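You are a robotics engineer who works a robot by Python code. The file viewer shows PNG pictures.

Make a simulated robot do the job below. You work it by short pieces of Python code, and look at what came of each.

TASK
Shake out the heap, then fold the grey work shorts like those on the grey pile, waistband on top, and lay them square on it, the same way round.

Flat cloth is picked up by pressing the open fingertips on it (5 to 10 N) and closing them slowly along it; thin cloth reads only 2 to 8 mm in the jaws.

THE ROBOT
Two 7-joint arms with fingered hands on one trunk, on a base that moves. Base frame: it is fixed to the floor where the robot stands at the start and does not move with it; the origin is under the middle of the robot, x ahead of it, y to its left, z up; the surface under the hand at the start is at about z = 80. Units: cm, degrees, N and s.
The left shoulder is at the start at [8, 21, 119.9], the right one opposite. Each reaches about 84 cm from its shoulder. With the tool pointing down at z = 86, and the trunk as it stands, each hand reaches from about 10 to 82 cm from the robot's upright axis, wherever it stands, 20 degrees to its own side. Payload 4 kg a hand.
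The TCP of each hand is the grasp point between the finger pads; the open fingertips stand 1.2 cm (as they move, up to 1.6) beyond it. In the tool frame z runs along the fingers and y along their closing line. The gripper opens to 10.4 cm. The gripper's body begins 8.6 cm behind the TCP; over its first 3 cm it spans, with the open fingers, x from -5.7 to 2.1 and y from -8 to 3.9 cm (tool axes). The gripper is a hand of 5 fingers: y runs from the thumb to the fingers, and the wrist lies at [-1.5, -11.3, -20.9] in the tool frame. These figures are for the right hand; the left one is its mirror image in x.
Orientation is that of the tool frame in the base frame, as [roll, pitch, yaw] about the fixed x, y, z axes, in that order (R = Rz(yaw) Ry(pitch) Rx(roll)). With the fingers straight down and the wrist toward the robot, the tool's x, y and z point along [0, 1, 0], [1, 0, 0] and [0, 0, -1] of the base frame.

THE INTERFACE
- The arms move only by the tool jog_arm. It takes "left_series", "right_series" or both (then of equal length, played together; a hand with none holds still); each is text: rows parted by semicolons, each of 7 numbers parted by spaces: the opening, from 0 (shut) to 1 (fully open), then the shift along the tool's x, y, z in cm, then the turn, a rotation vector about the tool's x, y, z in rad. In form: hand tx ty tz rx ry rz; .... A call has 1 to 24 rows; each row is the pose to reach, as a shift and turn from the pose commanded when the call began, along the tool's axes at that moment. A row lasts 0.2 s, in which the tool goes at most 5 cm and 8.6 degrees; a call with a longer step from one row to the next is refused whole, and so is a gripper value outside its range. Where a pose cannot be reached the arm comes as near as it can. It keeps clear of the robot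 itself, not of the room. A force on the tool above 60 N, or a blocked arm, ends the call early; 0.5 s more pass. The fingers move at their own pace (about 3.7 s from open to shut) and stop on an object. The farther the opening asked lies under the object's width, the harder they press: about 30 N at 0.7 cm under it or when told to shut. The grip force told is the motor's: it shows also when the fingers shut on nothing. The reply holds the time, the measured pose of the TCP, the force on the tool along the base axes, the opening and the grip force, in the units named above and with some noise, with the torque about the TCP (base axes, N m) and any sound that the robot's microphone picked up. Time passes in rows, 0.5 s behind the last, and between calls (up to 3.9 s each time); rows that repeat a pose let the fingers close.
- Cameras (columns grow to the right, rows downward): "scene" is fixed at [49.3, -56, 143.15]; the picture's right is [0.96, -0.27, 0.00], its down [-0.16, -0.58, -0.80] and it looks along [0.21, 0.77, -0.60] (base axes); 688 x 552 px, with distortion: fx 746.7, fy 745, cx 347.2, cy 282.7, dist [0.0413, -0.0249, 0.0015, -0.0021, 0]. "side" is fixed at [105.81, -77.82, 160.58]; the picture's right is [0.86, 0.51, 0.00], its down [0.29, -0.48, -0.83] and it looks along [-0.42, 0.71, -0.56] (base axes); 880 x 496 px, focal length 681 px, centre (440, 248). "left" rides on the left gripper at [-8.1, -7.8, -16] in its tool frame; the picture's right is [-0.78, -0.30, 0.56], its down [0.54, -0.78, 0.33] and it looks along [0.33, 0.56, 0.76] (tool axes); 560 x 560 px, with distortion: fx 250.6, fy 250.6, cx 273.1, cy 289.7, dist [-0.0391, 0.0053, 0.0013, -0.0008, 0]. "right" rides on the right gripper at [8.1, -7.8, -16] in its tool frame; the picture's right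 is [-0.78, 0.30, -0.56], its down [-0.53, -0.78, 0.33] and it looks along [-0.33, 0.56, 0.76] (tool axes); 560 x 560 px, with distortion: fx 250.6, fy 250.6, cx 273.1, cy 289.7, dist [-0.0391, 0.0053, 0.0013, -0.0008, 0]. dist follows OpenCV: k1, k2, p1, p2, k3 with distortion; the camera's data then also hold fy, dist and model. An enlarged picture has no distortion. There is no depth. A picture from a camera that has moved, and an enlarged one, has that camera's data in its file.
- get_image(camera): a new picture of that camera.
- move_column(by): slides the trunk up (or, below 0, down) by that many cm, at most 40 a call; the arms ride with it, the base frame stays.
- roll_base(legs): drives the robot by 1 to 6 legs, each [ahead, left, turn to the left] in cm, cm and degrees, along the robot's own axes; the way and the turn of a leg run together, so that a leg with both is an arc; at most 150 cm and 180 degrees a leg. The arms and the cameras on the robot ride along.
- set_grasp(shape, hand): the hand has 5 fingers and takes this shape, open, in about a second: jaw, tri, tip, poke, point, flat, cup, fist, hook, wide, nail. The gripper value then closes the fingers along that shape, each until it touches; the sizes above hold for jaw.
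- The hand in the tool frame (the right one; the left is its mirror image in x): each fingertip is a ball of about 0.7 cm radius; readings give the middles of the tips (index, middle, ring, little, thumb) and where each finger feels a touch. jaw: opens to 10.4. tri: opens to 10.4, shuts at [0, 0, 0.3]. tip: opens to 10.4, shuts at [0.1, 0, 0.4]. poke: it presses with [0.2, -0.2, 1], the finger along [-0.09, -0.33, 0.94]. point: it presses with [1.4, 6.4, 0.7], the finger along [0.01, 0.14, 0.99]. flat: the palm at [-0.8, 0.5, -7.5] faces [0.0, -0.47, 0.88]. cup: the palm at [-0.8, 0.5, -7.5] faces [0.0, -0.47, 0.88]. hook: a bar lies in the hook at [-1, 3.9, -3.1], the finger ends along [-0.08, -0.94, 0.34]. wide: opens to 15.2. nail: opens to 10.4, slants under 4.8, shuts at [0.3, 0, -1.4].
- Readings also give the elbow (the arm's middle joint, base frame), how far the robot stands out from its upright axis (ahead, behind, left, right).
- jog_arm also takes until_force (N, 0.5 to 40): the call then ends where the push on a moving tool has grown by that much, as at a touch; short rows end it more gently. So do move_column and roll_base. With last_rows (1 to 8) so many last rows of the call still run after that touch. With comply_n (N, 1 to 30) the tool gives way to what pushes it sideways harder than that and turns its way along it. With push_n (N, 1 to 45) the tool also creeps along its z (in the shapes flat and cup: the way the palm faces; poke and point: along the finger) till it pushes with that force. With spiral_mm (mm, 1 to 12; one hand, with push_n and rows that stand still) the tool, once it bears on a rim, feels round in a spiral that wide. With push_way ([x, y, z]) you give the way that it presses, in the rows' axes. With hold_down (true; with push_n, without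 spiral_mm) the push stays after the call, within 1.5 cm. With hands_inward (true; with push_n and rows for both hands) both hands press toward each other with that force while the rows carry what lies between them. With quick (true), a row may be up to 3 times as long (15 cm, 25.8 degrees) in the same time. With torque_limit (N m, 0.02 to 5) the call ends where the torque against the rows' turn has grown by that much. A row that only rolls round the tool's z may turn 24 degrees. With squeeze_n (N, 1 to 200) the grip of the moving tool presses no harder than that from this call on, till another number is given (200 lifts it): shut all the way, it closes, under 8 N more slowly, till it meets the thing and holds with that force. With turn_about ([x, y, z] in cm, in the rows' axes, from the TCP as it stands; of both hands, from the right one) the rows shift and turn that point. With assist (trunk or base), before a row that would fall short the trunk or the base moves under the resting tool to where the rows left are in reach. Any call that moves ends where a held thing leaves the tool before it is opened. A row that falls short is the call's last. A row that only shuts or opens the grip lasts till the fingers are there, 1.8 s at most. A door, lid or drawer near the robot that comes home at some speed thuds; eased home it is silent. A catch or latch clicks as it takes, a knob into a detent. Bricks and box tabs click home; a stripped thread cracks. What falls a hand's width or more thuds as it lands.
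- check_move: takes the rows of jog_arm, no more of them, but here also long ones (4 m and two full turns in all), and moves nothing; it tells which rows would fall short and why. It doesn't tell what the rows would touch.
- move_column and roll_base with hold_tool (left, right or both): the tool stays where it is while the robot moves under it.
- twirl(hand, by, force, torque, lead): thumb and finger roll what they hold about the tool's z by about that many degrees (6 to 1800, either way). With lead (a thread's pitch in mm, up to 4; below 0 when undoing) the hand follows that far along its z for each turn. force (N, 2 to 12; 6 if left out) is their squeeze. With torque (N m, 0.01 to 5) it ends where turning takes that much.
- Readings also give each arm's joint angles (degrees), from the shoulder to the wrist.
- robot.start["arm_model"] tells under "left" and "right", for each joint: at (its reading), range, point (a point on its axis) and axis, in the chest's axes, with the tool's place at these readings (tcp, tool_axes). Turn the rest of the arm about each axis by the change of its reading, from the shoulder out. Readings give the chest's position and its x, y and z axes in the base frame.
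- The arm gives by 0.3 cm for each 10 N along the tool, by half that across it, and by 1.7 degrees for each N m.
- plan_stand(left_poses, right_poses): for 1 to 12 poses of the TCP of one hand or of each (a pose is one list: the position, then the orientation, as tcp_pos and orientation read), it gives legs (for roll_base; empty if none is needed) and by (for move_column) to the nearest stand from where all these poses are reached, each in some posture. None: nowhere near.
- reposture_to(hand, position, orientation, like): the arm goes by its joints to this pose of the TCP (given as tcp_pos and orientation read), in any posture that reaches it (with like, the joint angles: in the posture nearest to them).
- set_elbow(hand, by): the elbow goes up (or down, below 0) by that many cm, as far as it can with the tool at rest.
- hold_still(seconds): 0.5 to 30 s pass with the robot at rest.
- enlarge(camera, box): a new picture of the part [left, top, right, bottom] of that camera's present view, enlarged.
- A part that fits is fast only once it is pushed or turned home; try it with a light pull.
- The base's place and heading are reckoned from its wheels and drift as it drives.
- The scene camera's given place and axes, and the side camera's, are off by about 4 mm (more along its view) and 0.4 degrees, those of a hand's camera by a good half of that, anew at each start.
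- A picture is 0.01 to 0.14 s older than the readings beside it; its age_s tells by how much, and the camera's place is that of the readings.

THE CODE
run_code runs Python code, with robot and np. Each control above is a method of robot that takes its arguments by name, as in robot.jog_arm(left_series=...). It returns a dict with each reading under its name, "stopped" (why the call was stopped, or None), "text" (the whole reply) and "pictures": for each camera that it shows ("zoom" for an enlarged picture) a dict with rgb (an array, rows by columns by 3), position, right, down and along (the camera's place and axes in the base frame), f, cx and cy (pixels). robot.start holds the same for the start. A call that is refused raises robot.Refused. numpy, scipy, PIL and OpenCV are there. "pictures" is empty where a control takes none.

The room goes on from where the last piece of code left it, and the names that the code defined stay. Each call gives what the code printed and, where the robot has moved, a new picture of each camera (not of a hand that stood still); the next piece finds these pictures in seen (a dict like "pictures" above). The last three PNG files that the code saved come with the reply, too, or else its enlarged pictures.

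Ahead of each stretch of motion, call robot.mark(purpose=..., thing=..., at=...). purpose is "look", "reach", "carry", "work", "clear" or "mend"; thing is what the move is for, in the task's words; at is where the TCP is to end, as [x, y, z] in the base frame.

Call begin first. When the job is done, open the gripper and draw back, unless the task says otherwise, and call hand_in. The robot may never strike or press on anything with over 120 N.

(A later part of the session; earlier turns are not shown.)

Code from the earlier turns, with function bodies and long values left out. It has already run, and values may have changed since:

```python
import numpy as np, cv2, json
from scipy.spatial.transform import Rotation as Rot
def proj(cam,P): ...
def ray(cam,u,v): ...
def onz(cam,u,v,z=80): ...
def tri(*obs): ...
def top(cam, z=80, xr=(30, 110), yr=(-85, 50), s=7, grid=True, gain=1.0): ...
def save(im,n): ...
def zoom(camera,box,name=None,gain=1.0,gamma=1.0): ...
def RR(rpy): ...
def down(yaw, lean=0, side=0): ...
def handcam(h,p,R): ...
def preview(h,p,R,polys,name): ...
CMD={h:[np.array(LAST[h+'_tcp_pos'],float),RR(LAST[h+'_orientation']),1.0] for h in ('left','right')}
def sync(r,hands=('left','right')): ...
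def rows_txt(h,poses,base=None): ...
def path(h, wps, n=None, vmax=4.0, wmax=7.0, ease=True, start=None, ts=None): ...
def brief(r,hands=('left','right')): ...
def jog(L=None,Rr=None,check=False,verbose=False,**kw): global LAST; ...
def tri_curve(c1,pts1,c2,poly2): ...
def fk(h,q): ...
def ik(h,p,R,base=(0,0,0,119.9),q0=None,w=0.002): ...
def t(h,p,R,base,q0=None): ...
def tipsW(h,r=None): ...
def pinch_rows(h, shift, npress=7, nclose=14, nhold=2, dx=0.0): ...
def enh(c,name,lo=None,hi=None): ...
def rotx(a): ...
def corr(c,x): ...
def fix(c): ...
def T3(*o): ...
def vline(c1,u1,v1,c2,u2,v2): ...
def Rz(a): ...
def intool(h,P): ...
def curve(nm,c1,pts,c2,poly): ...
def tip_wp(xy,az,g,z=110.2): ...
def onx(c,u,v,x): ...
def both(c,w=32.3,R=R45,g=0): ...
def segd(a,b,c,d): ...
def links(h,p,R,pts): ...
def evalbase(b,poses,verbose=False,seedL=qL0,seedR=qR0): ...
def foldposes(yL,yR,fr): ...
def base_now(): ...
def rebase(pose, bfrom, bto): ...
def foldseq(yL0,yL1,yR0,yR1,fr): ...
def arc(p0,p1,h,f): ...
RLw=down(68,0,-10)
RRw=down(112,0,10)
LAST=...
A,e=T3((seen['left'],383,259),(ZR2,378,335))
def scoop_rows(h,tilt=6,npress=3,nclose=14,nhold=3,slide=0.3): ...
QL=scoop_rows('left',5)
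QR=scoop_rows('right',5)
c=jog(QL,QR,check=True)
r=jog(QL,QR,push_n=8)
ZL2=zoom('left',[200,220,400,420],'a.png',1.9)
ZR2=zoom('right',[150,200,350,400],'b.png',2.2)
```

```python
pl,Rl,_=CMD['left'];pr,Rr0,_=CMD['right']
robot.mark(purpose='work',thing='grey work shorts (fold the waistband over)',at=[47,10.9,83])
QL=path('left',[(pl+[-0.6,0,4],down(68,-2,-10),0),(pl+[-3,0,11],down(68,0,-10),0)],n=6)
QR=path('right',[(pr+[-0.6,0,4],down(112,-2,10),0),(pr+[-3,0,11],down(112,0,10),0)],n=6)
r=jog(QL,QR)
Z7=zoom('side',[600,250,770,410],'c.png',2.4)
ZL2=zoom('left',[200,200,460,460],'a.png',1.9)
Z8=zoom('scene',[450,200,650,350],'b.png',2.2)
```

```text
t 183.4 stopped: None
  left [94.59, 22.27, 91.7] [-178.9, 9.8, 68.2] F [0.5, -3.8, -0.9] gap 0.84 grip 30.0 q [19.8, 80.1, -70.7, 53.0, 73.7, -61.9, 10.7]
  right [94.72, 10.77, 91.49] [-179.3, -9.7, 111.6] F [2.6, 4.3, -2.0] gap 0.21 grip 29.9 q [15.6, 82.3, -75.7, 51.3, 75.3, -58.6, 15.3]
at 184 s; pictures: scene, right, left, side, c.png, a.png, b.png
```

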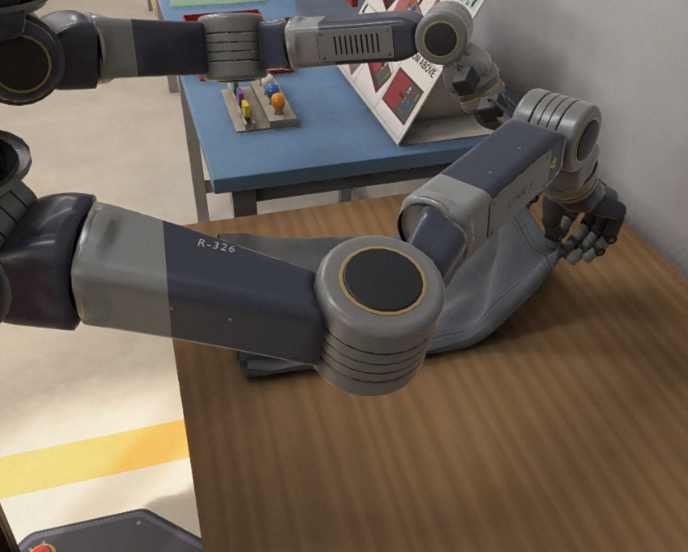

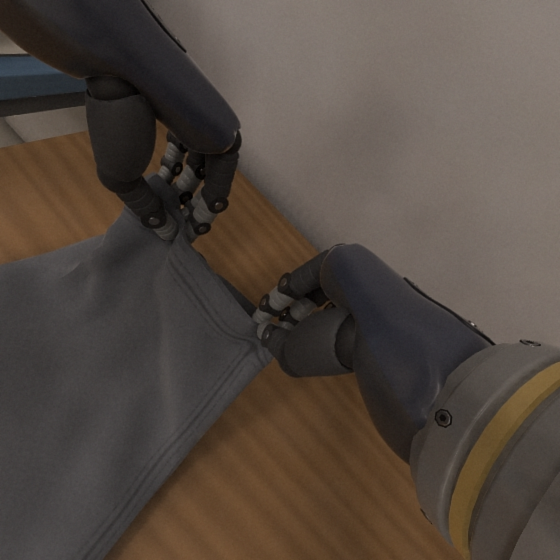

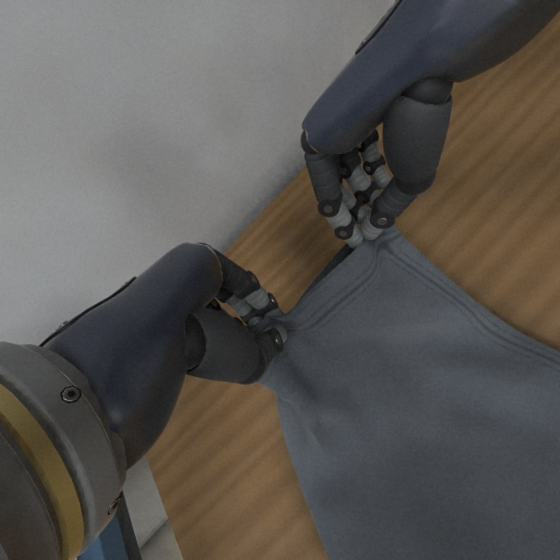

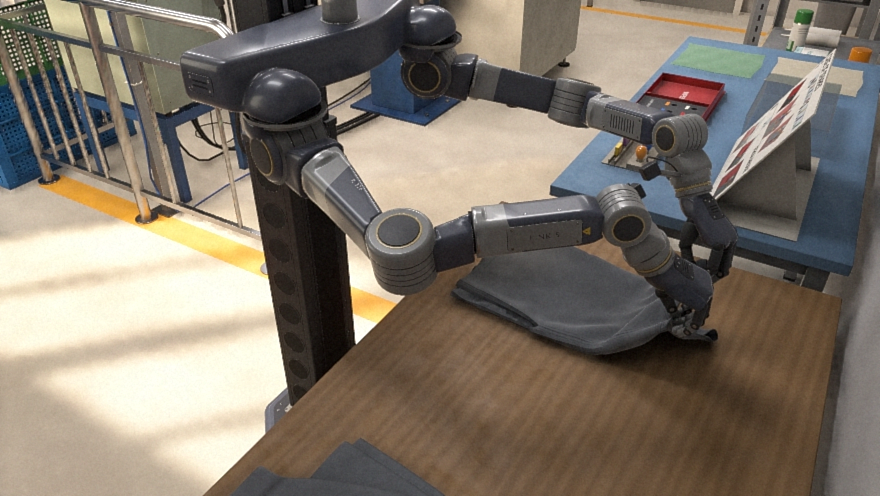

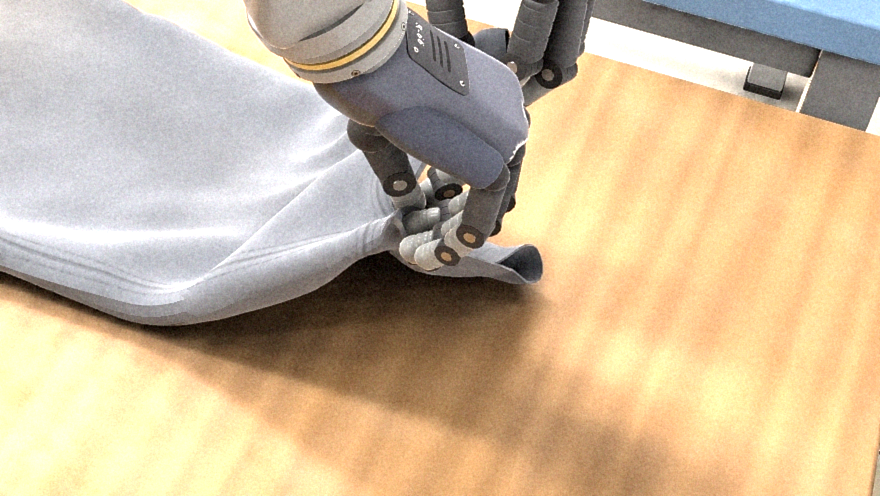

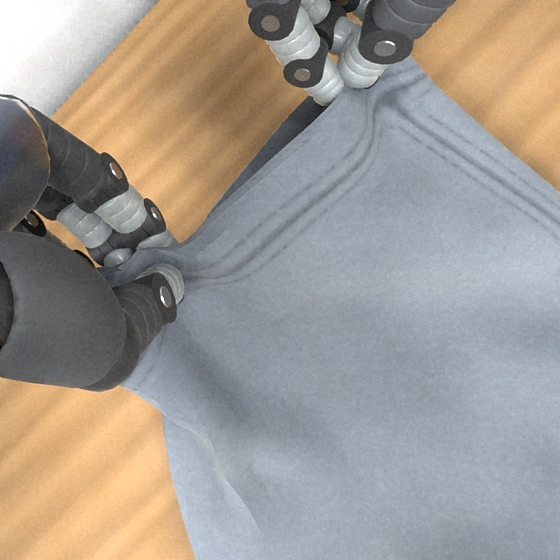

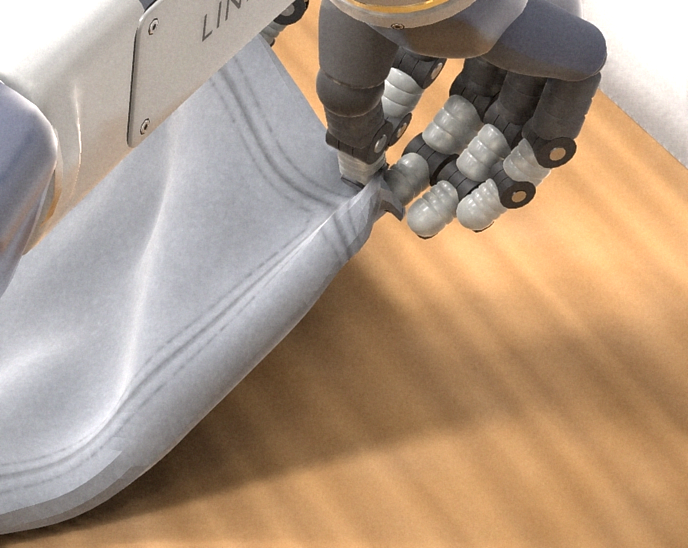

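```python
robot.mark(purpose='mend',thing='left grip on the waistband of the grey work shorts',at=[96,25,88])
pl2=np.array([97.4,22.4,82.6]);pr2=np.array([97.5,10.8,82.3])
QL=path('left',[(pl2+[-0.5,0,3],down(68,0,-10),0),(pl2,down(68,0,-10),0)],n=6)
QR=path('right',[(pr2+[-0.5,0,3],down(112,0,10),0),(pr2,down(112,0,10),0)],n=6)
seq=[((0.4,0,0),68,-10,0.15),((0.9,0,0.2),68,-10,0.28),((1.2,0.2,1.2),66,-9,0.42),((1.0,0.8,3.2),60,-7,0.5),((0.2,1.6,4.8),54,-5,0.5),((-0.6,2.2,5.6),48,-3,0.5),((-1.3,2.7,6),42,-1,0.5),((-1.6,2.9,6),38,0,0.5)]
QL+=[(pl2+d,down(y,0,s),g) for d,y,s,g in seq];QR+=[QR[-1]]*len(seq)
c=jog(QL,QR,check=True)
if 'every row is in reach' in c['text']:
    r=jog(QL,QR)
    Z7=zoom('side',[640,270,770,400],'c.png',2.4)
    ZL2=zoom('left',[220,240,440,460],'a.png',1.9)
    ZR2=zoom('right',[70,130,290,350],'b.png',2.2)
```

```text
every row is in reach
left fingertips at the last pose, as now bent (base frame): [[96.4, 24.0, 87.7], [97.4, 25.2, 87.8], [98.5, 26.6, 88.1], [99.8, 27.4, 89.3], [95.7, 25.3, 88.3]]
right fingertips at the last pose, as now bent (base frame): [[98.1, 11.8, 81.2], [98.3, 9.7, 81.2], [98.6, 8.0, 81.1], [99.5, 6.6, 82.0], [97.6, 10.8, 81.7]]
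t 186.9 stopped: None
  left [95.82, 25.5, 88.09] [-179.6, 0.5, 38.0] F [1.4, -1.6, 0.8] gap 5.19 grip 0.0 q [15.9, 77.7, -63.3, 36.3, 83.9, -65.7, -39.6]
  right [97.34, 10.48, 81.61] [-179.2, -9.6, 111.6] F [0.3, 0.0, -0.5] gap 0.18 grip 13.6 q [8.9, 74.1, -75.9, 35.2, 76.9, -48.0, 3.6]
at 187 s; pictures: scene, right, left, side, c.png, a.png, b.png
```

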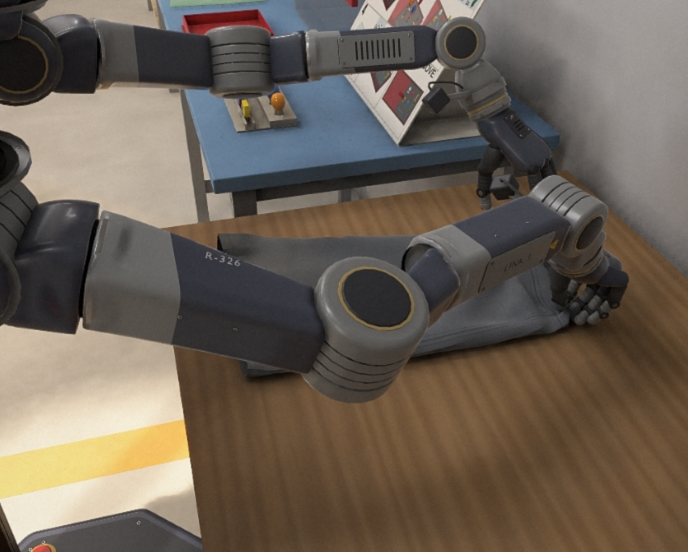

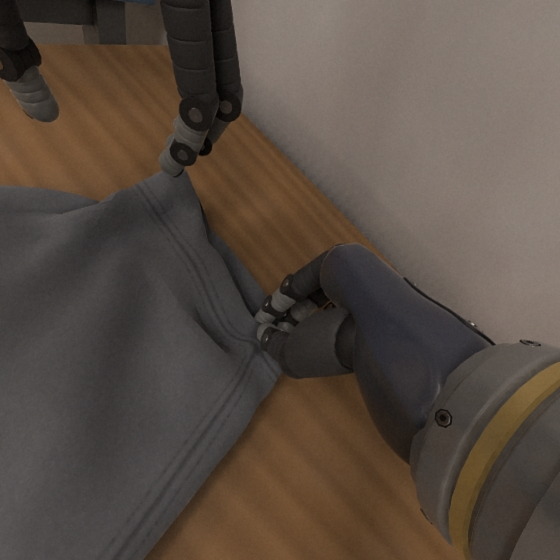

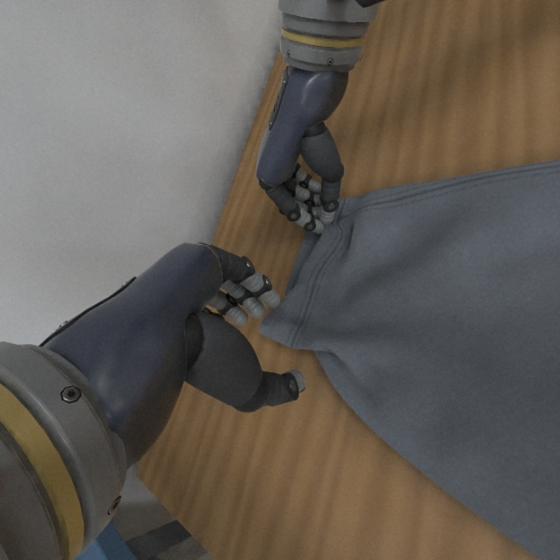

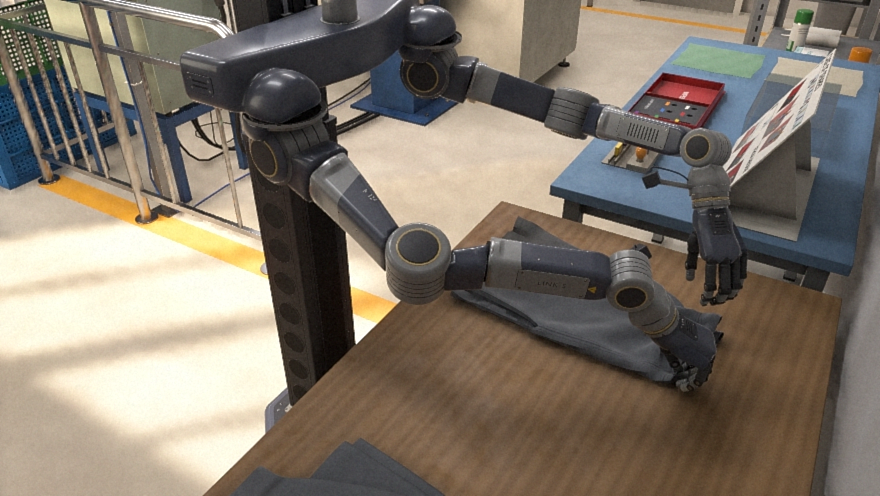

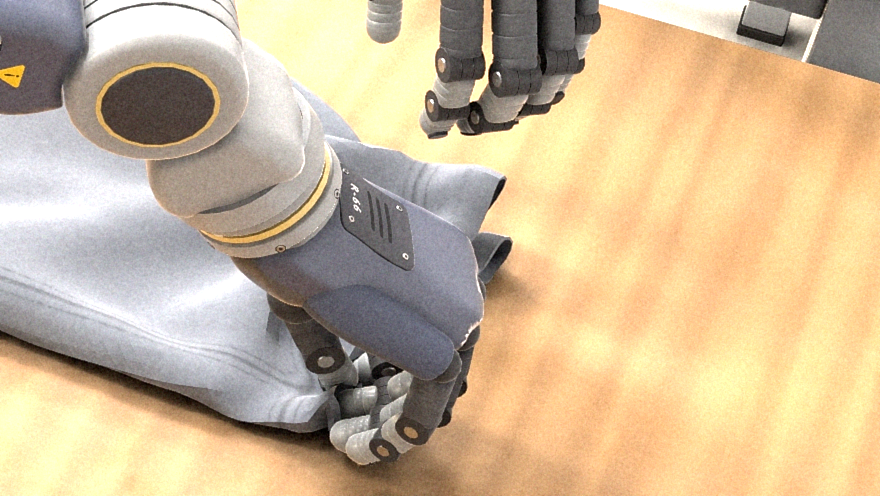

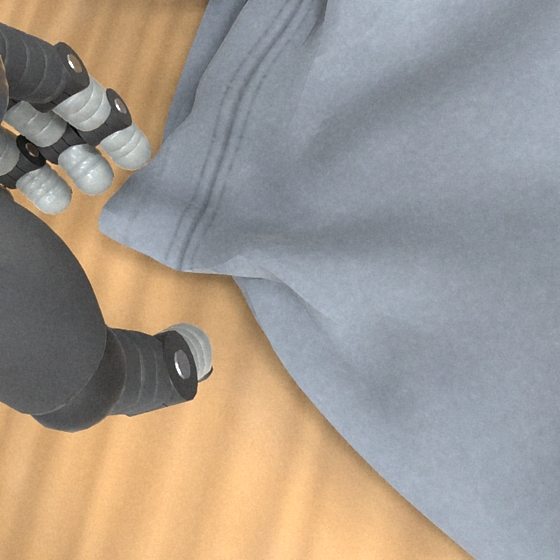

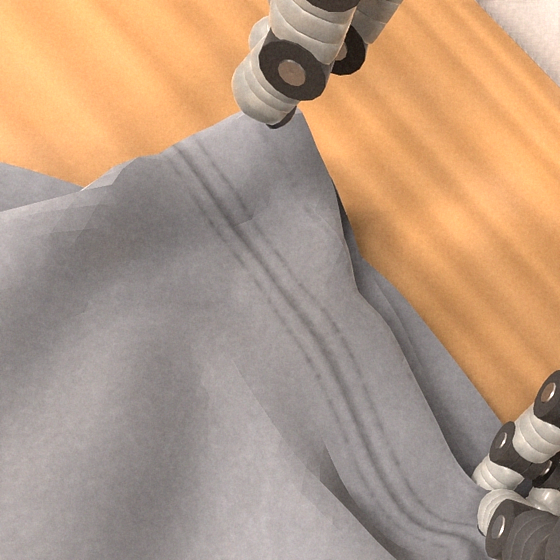

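```python
P,e=T3((ZL2,100,222),(ZR2,302,111));print('top corner',P,e,proj(fix(Z7),P))
print(T3((ZL2,100,222),(ZR2,302,111),(Z7,504,177)))
print('top band low',T3((ZL2,180,270),(ZR2,180,145)))
print('bottom corner',[onz(fix(Z7),507,241,z).round(1) for z in (81,82,83)],onz(fix(Z7),490,283,80.1).round(1))
print('bottom side edge',[onz(ZL2,u,v,81).round(1) for u,v in [(233,278),(270,345),(330,430),(440,540)]])
print(LAST['right_fingertips'])
Z8=zoom('side',[695,300,745,350],'c.png',2.4)
```

```text
top corner [101.19  24.77  83.57] [0.01, 0.01] [519.26666978 191.69034361]
(array([100.63,  24.61,  84.16]), [0.24, 0.29, 0.21])
top band low (array([97.6 , 25.9 , 82.44]), [0.01, 0.01])
bottom corner [array([101.3,  24.3,  81. ]), array([101.4,  23. ,  82. ]), array([101.4,  21.8,  83. ])] [101.2  22.2  80.1]
bottom side edge [array([96. , 25.7, 81. ]), array([94. , 27.7, 81. ]), array([91.4, 29.9, 81. ]), array([87.7, 31.7, 81. ])]
[[0.72, 1.36, 0.65], [-1.08, 0.59, 0.15], [-2.73, 0.25, 0.02], [-4.25, 0.46, -1.19], [0.21, 0.19, -0.13]]
at 187 s; pictures: c.png
```

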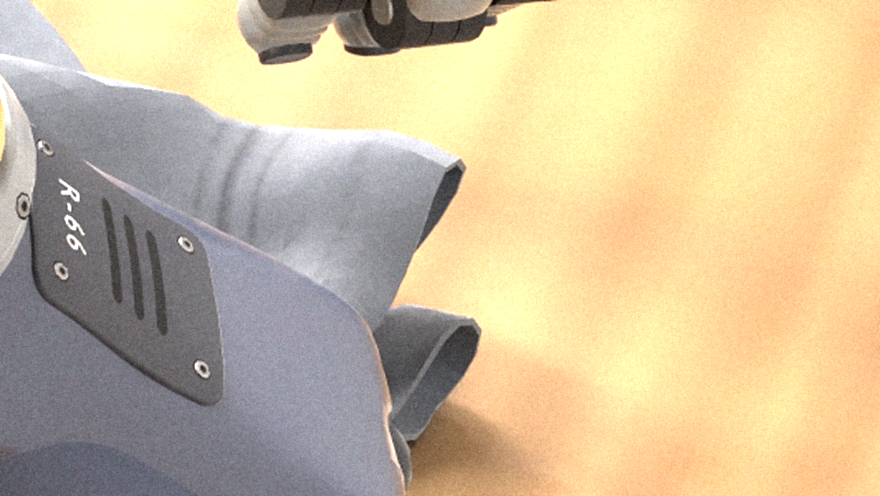

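```python
RLs=down(10,4,12);g0=0.62
mid=np.array([96.9,21.4,81.9]);pT=mid-RLs.apply([0,0.8+5.2*g0,0.35]);print(pT)
QL=path('left',[(pT+[-0.2,0.2,3.5],down(16,3,10),g0),(pT,RLs,g0)],n=7)
c=jog(QL+[(pT+[0.4,-2.6,-0.8],down(10,8,12),0)],None,check=True)
if 'every row is in reach' in c['text']:
    robot.mark(purpose='mend',thing='left grip on the waistband of the grey work shorts',at=[96.8,22.5,81.2])
    r=jog(QL,None)
    print(tipsW('left').round(2))
    ZL2=zoom('left',[220,240,440,460],'a.png',1.9)
    ZR2=zoom('right',[50,110,270,330],'b.png',2.2)
```

```text
[96.12713138 25.36409527 81.96081766]
every row is in reach
left fingertips at the last pose, as now bent (base frame): [[96.6, 19.6, 80.6], [98.2, 19.9, 80.9], [99.7, 20.3, 81.6], [101.0, 20.4, 83.1], [95.9, 26.4, 79.9]]
t 188.9 stopped: None
  left [96.04, 25.57, 81.48] [176.1, -11.4, 11.0] F [1.6, 1.1, 3.2] gap 6.45 grip 0.0 q [12.4, 71.8, -57.1, 24.6, 91.7, -65.9, -85.1]
  right [97.31, 10.49, 81.64] [-179.3, -9.6, 111.6] F [0.3, 0.2, -1.4] gap 0.18 grip 13.7 q [8.9, 74.1, -75.9, 35.2, 76.9, -48.0, 3.5]
[[ 96.28  21.59  81.26]
 [ 97.87  21.9   81.63]
 [ 99.3   22.13  82.33]
 [100.62  22.23  83.79]
 [ 95.35  29.52  80.95]]
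at 189 s; pictures: scene, left, side, a.png, b.png
```

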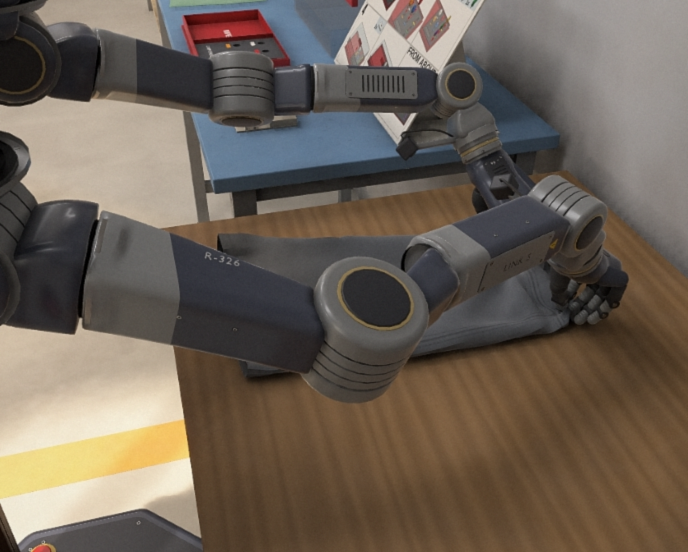

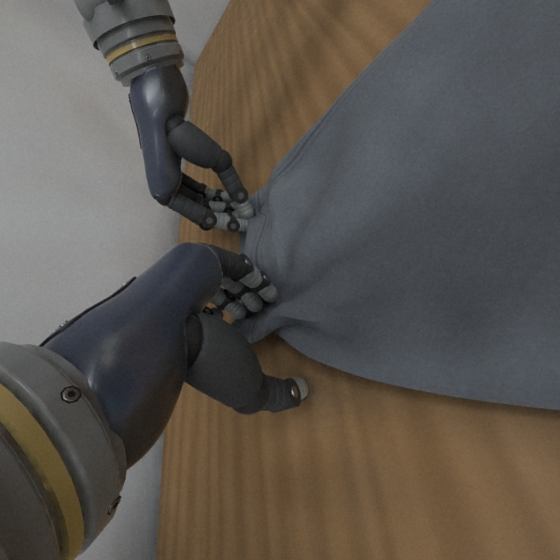

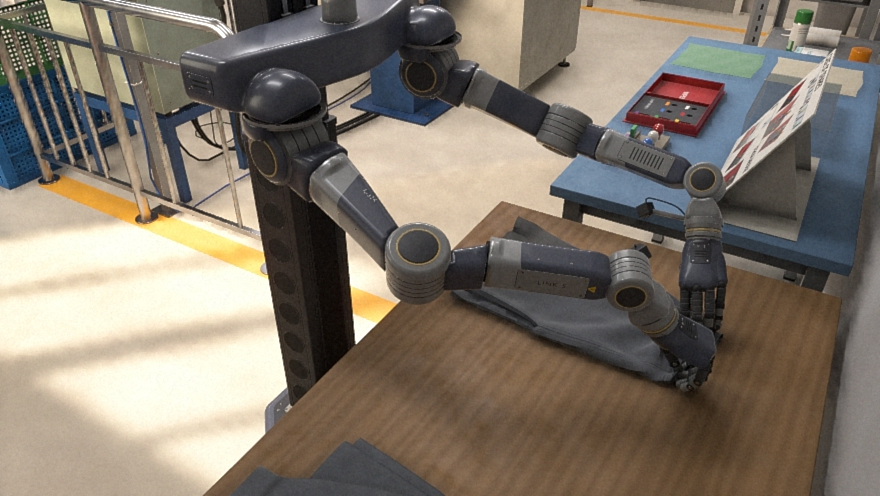

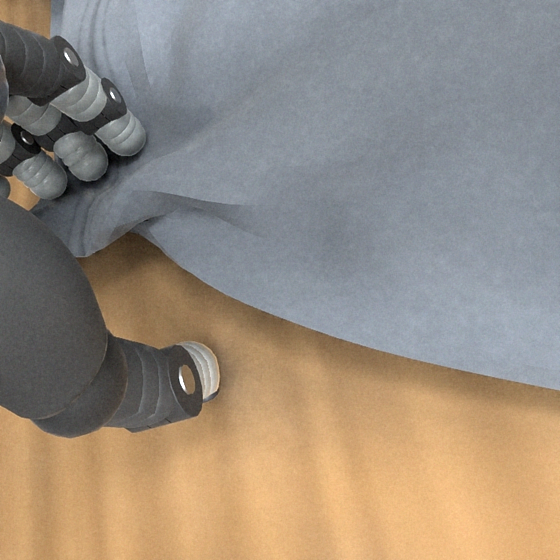

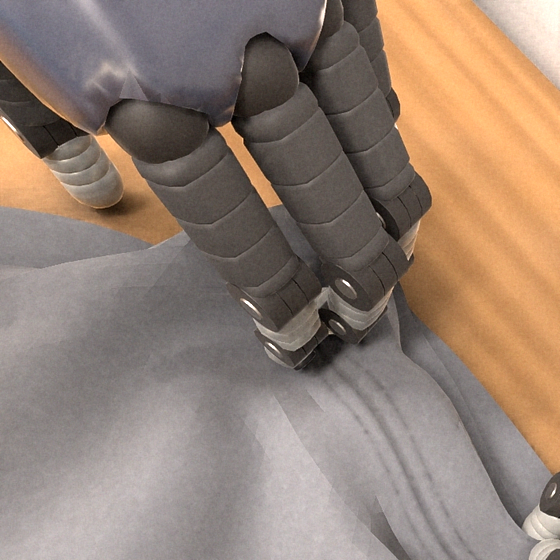

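```python
def sweep_rows(h,tilt=5,npress=4,nclose=16,nhold=3):
    p,R,g=CMD[h]; yf=lambda g:0.8+5.2*g
    fi=p+R.apply([0,yf(g),0.35]); Q=[(p,R,g)]*npress
    for i in range(1,nclose+1):
        f=i/nclose; gi=g*(1-f); a=tilt*min(1,f/0.65)
        Ri=R*Rot.from_rotvec([-np.radians(a),0,0])
        Q.append((fi-Ri.apply([0,yf(gi),0.35]),Ri,gi))
    return Q+[Q[-1]]*nhold
QL=sweep_rows('left',5)
r=jog(QL,None,push_n=8)
print(r['left_fingertips'],r.get('left_touch'),tipsW('left').round(2))
ZL2=zoom('left',[210,230,390,410],'a.png',1.9)
Z7=zoom('side',[670,280,760,370],'c.png',2.4)
```

```text
t 194.0 stopped: None
  left [96.69, 22.4, 81.42] [171.2, -11.6, 11.0] F [-0.6, 2.6, 7.4] gap 0.87 grip 30.6 q [7.9, 72.0, -52.8, 18.3, 94.8, -64.7, -90.4]
  right [97.26, 10.49, 81.66] [-179.3, -9.6, 111.6] F [2.2, 0.0, -0.3] gap 0.18 grip 13.4 q [8.8, 74.1, -75.8, 35.0, 77.0, -48.0, 3.4]
[[-0.26, 1.25, 0.32], [1.03, 1.15, 0.31], [2.76, 0.78, -0.04], [4.24, 0.99, -1.18], [-0.12, -0.03, -0.06]] None [[ 96.71  21.1   81.25]
 [ 97.93  21.44  81.5 ]
 [ 99.46  22.16  82.13]
 [100.66  22.36  83.56]
 [ 96.56  22.41  81.45]]
at 194 s; pictures: scene, left, side, a.png, c.png
```

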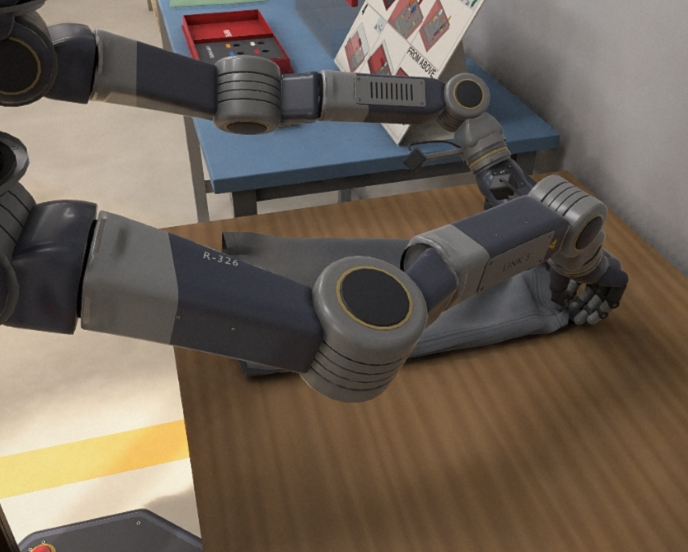

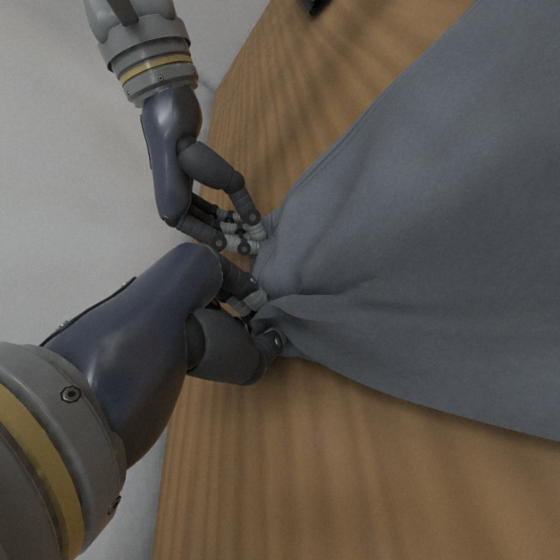

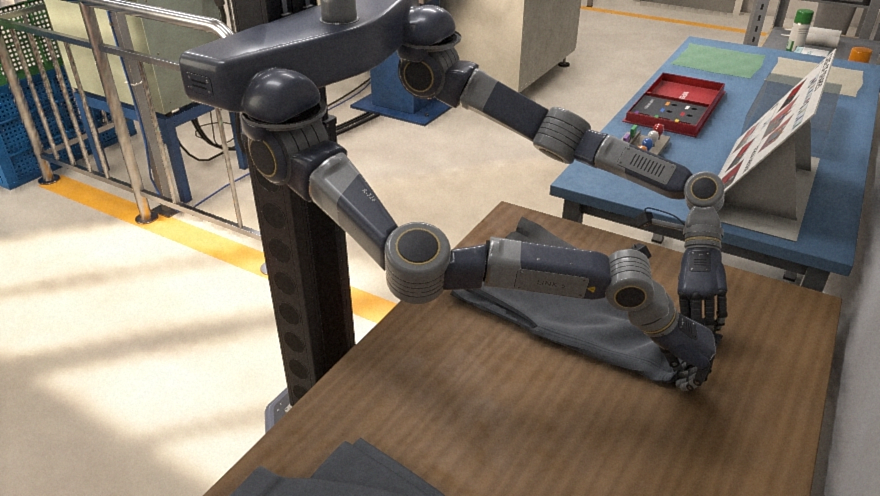

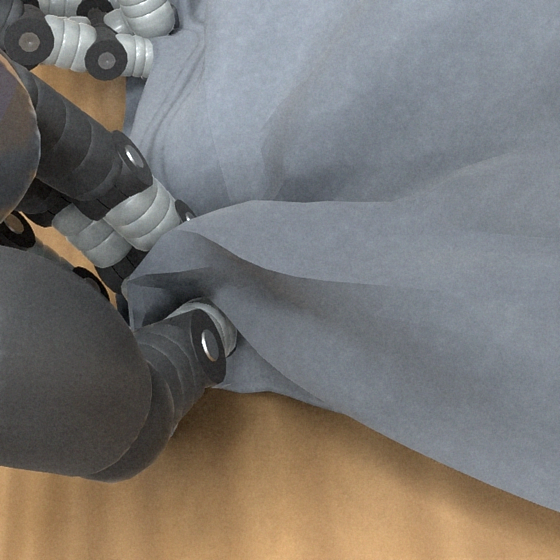

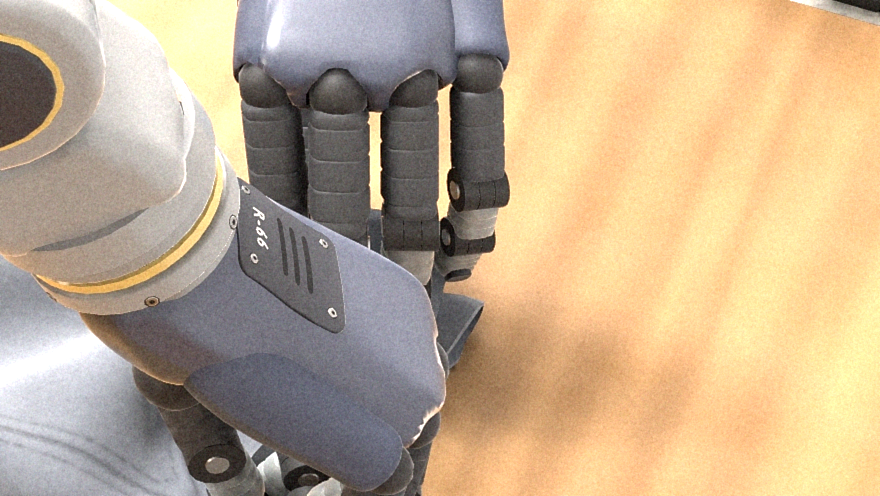

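```python
QL=path('left',[((96.3,22.4,85.5),down(14,7,10),0),((93.8,22.4,92),down(25,4,5),0)],n=6)
QR=path('right',[((96.9,10.6,86),down(112,0,10),0),((94.5,10.6,92.3),down(112,0,10),0)],n=6)
r=jog(QL,QR)
Z7=zoom('side',[620,250,770,390],'c.png',2.4)
ZL2=zoom('left',[200,220,440,460],'a.png',1.9)
```

```text
t 195.8 stopped: None
  left [93.81, 22.4, 91.65] [175.9, -4.9, 25.3] F [0.9, 0.1, -0.3] gap 0.48 grip 30.1 q [18.1, 77.0, -60.3, 46.3, 85.2, -68.2, -47.3]
  right [94.43, 10.38, 91.63] [-179.3, -9.6, 111.6] F [2.1, -0.1, -0.7] gap 0.18 grip 13.0 q [16.7, 82.6, -76.1, 52.7, 75.6, -58.8, 15.8]
at 196 s; pictures: scene, right, left, side, c.png, a.png
```

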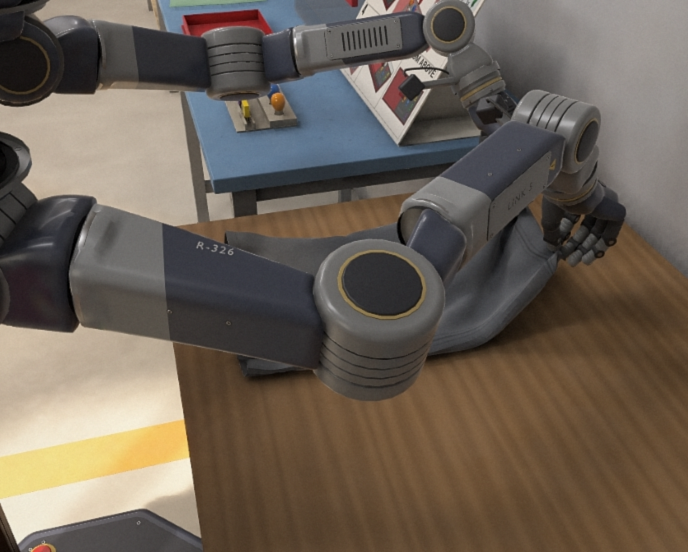

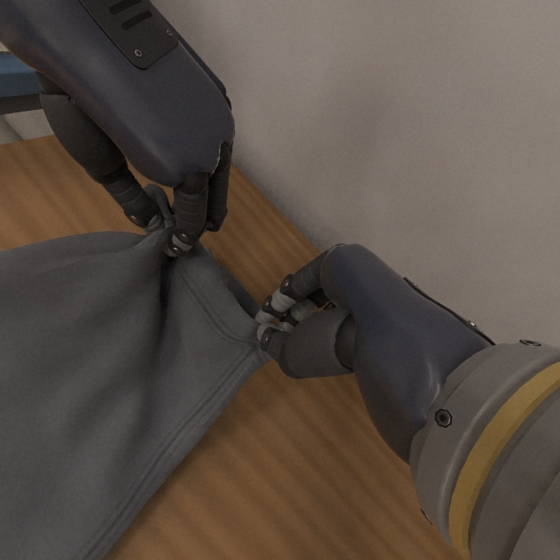

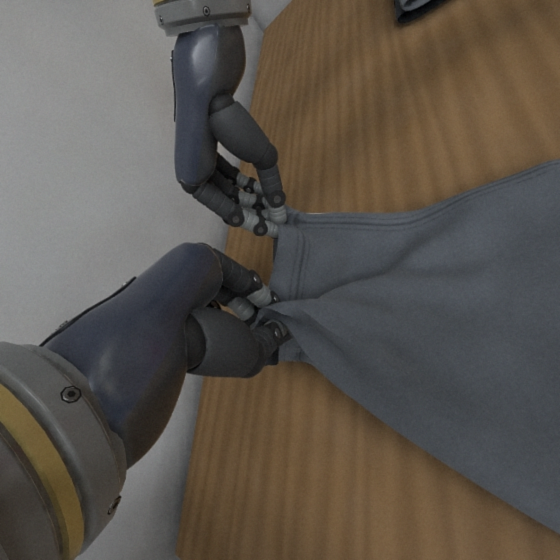

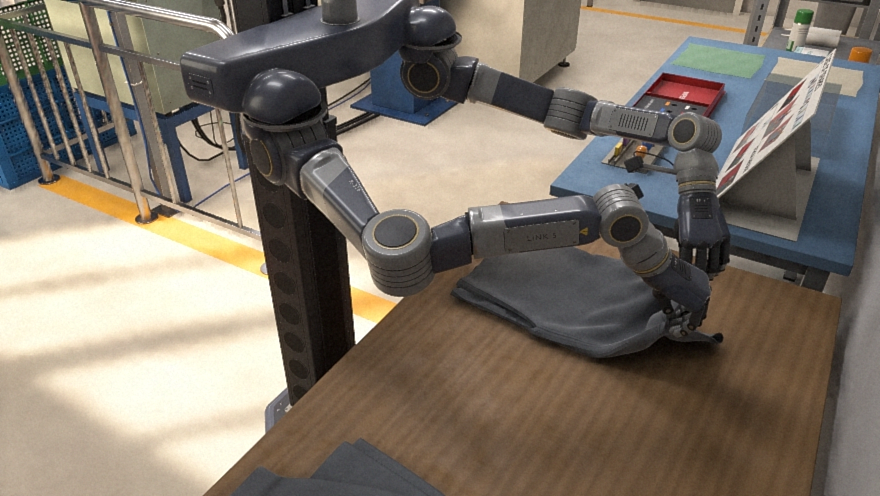

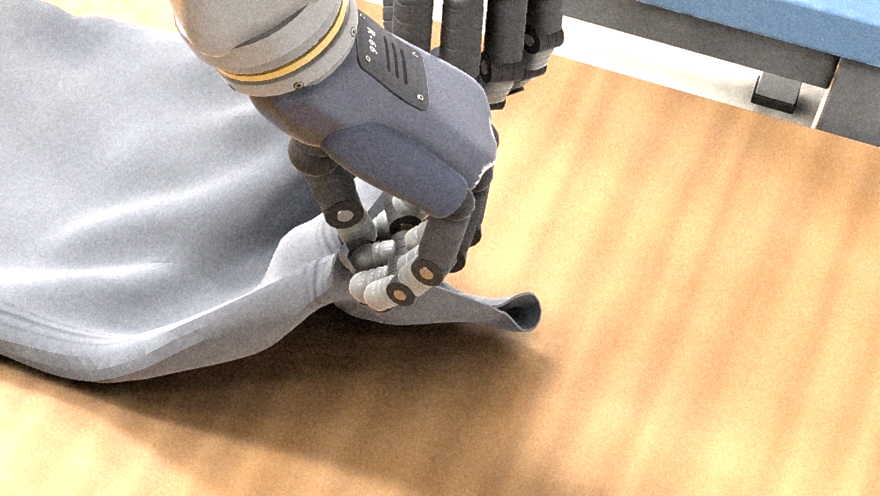

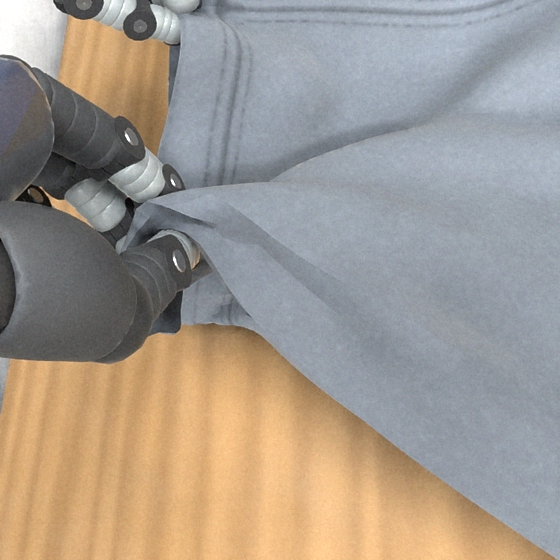

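```python
print('corner',T3((ZL2,178,331),(Z7,530,331)),T3((ZL2,183,290),(Z7,503,303)))
Z8=zoom('side',[660,305,740,360]);enh(Z8,'a.png')
curve('side edge',ZL2,[(185,323),(215,322),(250,328)],Z7,[(530,331),(500,328),(470,320),(420,323),(380,322),(345,310)])
Zr=zoom('right',[190,230,300,340],'b.png',2.6)
Z9=zoom('scene',[490,190,640,310],'c.png',2.4)
```

```text
corner (array([101.97,  22.69,  80.54]), [0.62, 0.62]) (array([100.35,  21.02,  82.72]), [0.34, 0.34])
side edge 185 323 [0.36, 0.36] [101.8   22.37  80.56] [ 6.47 11.42 12.18]
side edge 215 322 [0.01, 0.01] [100.57  22.38  79.94] [ 6.82 10.28 12.89]
side edge 250 328 [0.01, 0.01] [98.63 22.65 79.42] [ 7.69  8.59 13.58]
at 196 s; pictures: a.png, b.png, c.png
```

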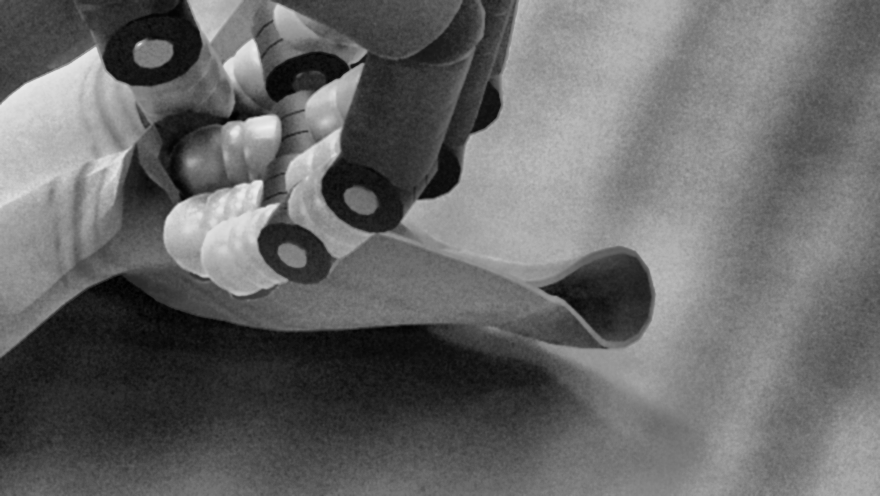

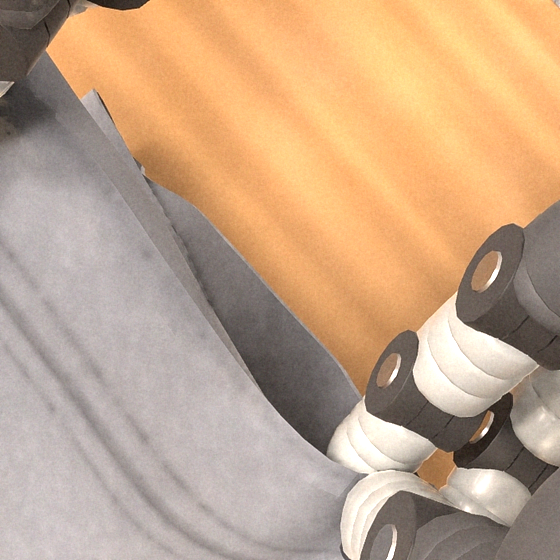

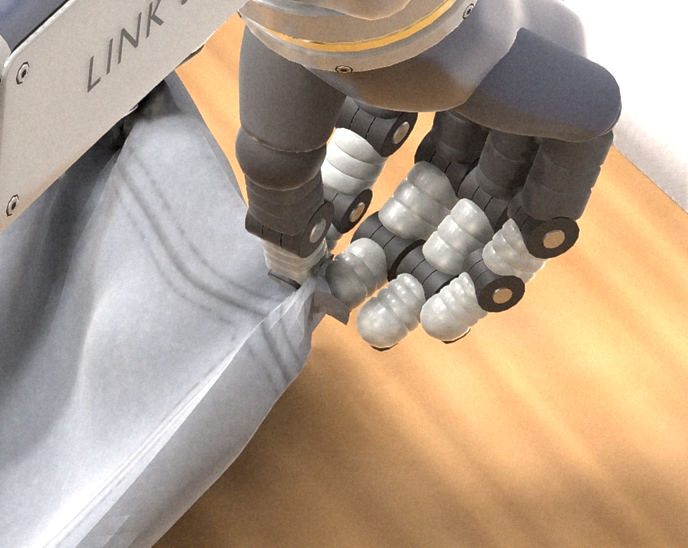

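```python
QL=path('left',[((95.6,20.8,85.6),down(30,4,4),0)],n=4)
p=QL[-1][0]
seq=[((-0.2,0.6,0),30,4,0.13),((-0.5,1.2,0.2),31,4,0.27),((-0.6,2.0,1.2),34,3,0.4),((-0.2,2.8,3.2),42,1,0.5),((0.6,3,5),50,-2,0.58),((1.4,3,6),58,-4,0.62),((2,3,6.4),66,-6,0.62),((2.3,3,6.5),70,-7,0.62)]
QL+=[(p+d,down(y,0,s),g) for d,y,s,g in seq]
c=jog(QL,None,check=True)
if 'every row is in reach' in c['text']:
    r=jog(QL,None)
    Z7=zoom('side',[660,280,760,365],'c.png',2.4)
    ZL2=zoom('left',[230,220,450,440],'a.png',1.9)
    ZR2=zoom('right',[120,180,300,360],'b.png',2.4)
```

```text
every row is in reach
left fingertips at the last pose, as now bent (base frame): [[99.2, 22.5, 91.4], [99.0, 24.6, 91.4], [99.5, 26.2, 91.4], [100.3, 27.7, 92.4], [98.3, 23.3, 92.0]]
t 199.0 stopped: None
  left [97.96, 23.79, 91.8] [-179.6, 7.1, 70.0] F [1.0, 0.3, 1.8] gap 6.51 grip 0.0 q [15.0, 80.5, -65.5, 42.9, 69.0, -61.9, 5.6]
  right [94.4, 10.38, 91.59] [-179.2, -9.6, 111.6] F [0.8, -0.4, -1.6] gap 0.15 grip 13.4 q [16.7, 82.5, -76.1, 52.7, 75.6, -58.8, 15.8]
at 199 s; pictures: scene, left, side, c.png, a.png, b.png
```

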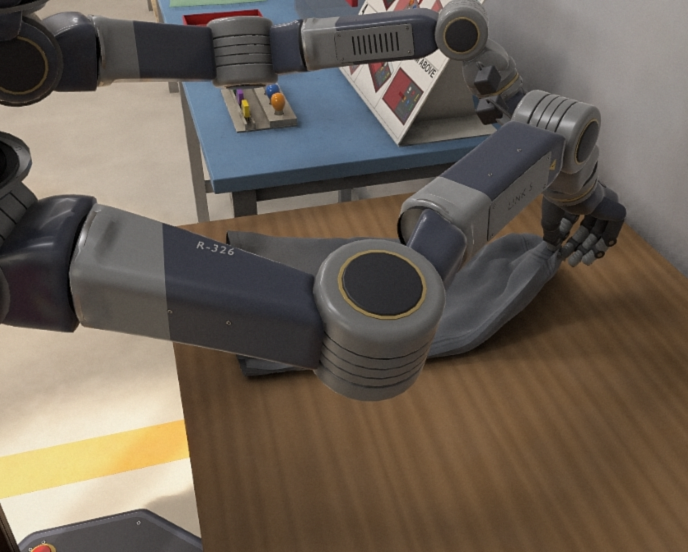

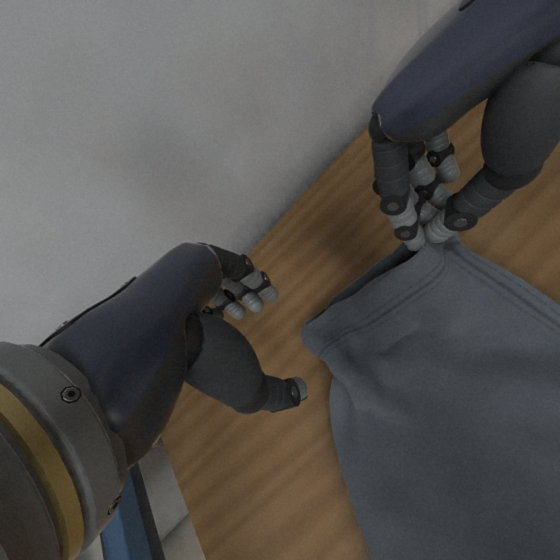

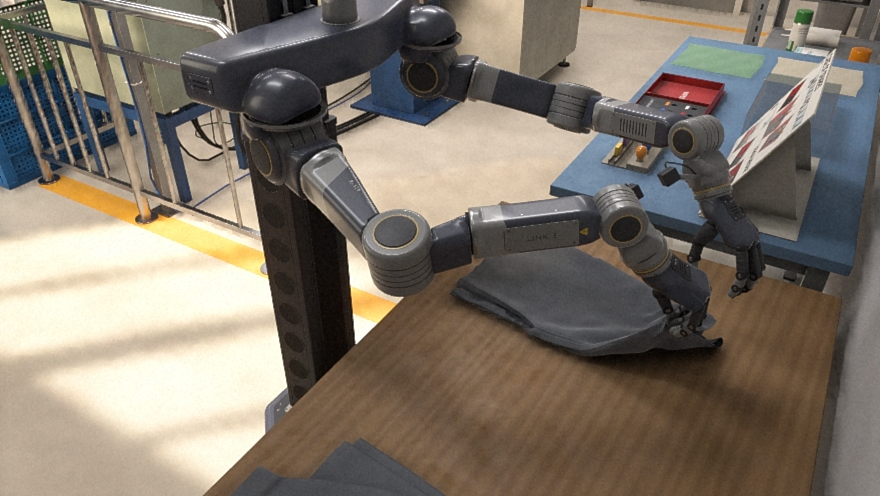

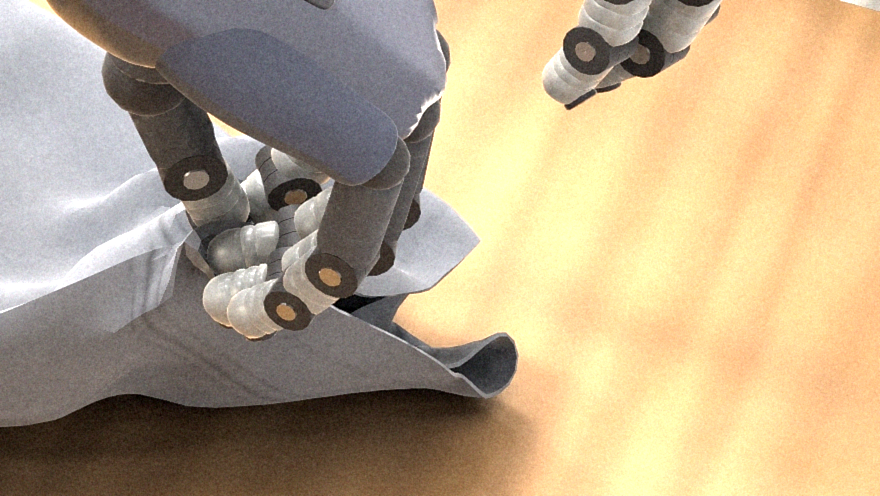

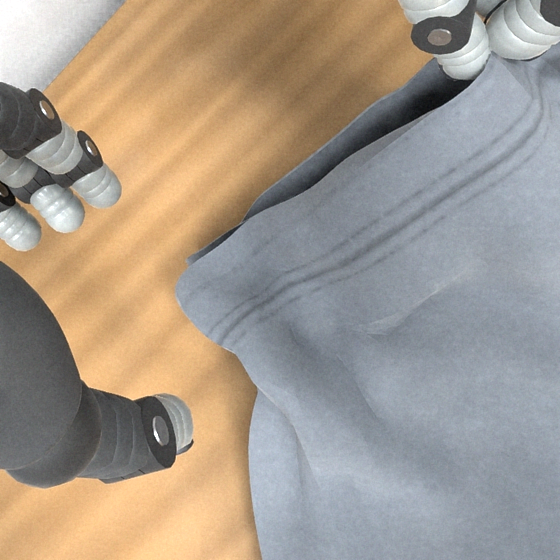

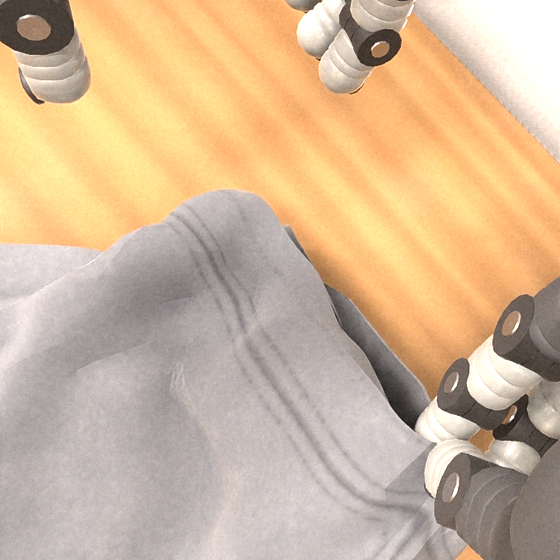

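```python
print('bottom corner',T3((ZL2,188,259),(ZR2,286,226)),T3((ZL2,188,259),(ZR2,286,226),(Z7,505,335)))
print('top corner',T3((ZL2,177,293),(Z7,480,240)))
print('top band low',T3((ZL2,215,337),(ZR2,172,212)))
curve('bottom edge',ZL2,[(245,218),(270,187),(330,140),(385,95)],ZR2,[(305,258),(330,287),(352,298),(385,340),(420,385),(432,410)])
curve('top edge',ZL2,[(190,266),(240,225),(300,192),(370,143),(440,108)],ZR2,[(262,197),(290,235),(322,280),(340,325),(380,380),(390,410),(425,445)])
curve('bottom edge/side',Z7,[(490,398),(455,372),(400,340),(330,307)],ZL2,[(188,259),(245,218),(270,187),(330,140),(385,95),(430,65)])
print(proj(fix(Z7),tipsW('left')).round(0),proj(fix(Z7),tipsW('right')).round(0))
```

```text
bottom corner (array([102.23,  22.06,  81.03]), [0.04, 0.04]) (array([101.56,  21.83,  82.07]), [0.24, 0.12, 0.19])
top corner (array([100.01,  23.25,  83.99]), [0.07, 0.07])
top band low (array([97.14, 23.34, 84.71]), [0.14, 0.14])
bottom edge 245 218 [0.0, 0.0] [101.09  18.79  82.1 ] [ 3.7   9.46 10.12]
bottom edge 270 187 [0.0, 0.0] [100.56  17.17  83.6 ] [2.66 8.35 8.44]
bottom edge 330 140 [0.0, 0.0] [99.23 14.48 85.42] [0.98 6.09 6.34]
bottom edge 385 95 [0.1, 0.1] [97.46 12.98 88.37] [0.74 3.85 3.34]
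top edge 190 266 [0.0, 0.0] [100.9   22.11  83.18] [ 6.99 10.5   9.57]
top edge 240 225 [0.0, 0.0] [100.84  19.21  82.51] [4.24 9.38 9.8 ]
top edge 300 192 [0.0, 0.0] [99.72 16.42 82.86] [2.15 7.3  9.12]
top edge 370 143 [0.0, 0.0] [99.25 12.71 82.14] [-1.2   5.5   9.31]
top edge 440 108 [0.0, 0.0] [94.74 13.71 91.55] [2.92 1.55 0.51]
bottom edge/side 490 398 [0.0, 0.0] [101.58  19.53  81.41] [ 4.08 10.2  10.87]
bottom edge/side 455 372 [0.0, 0.0] [100.6   17.68  83.4 ] [3.08 8.57 8.71]
bottom edge/side 400 340 [0.01, 0.01] [99.13 15.2  85.85] [1.74 6.26 6.03]
bottom edge/side 330 307 [0.0, 0.0] [97.42 12.42 88.39] [0.24 3.6  3.24]
[[584.  79.]
 [615.  61.]
 [649.  35.]
 [699. -12.]
 [352. -61.]] [[262. 219.]
 [245. 259.]
 [239. 302.]
 [263. 319.]
 [232. 214.]]
at 199 s; pictures: none, as the robot has not moved
```

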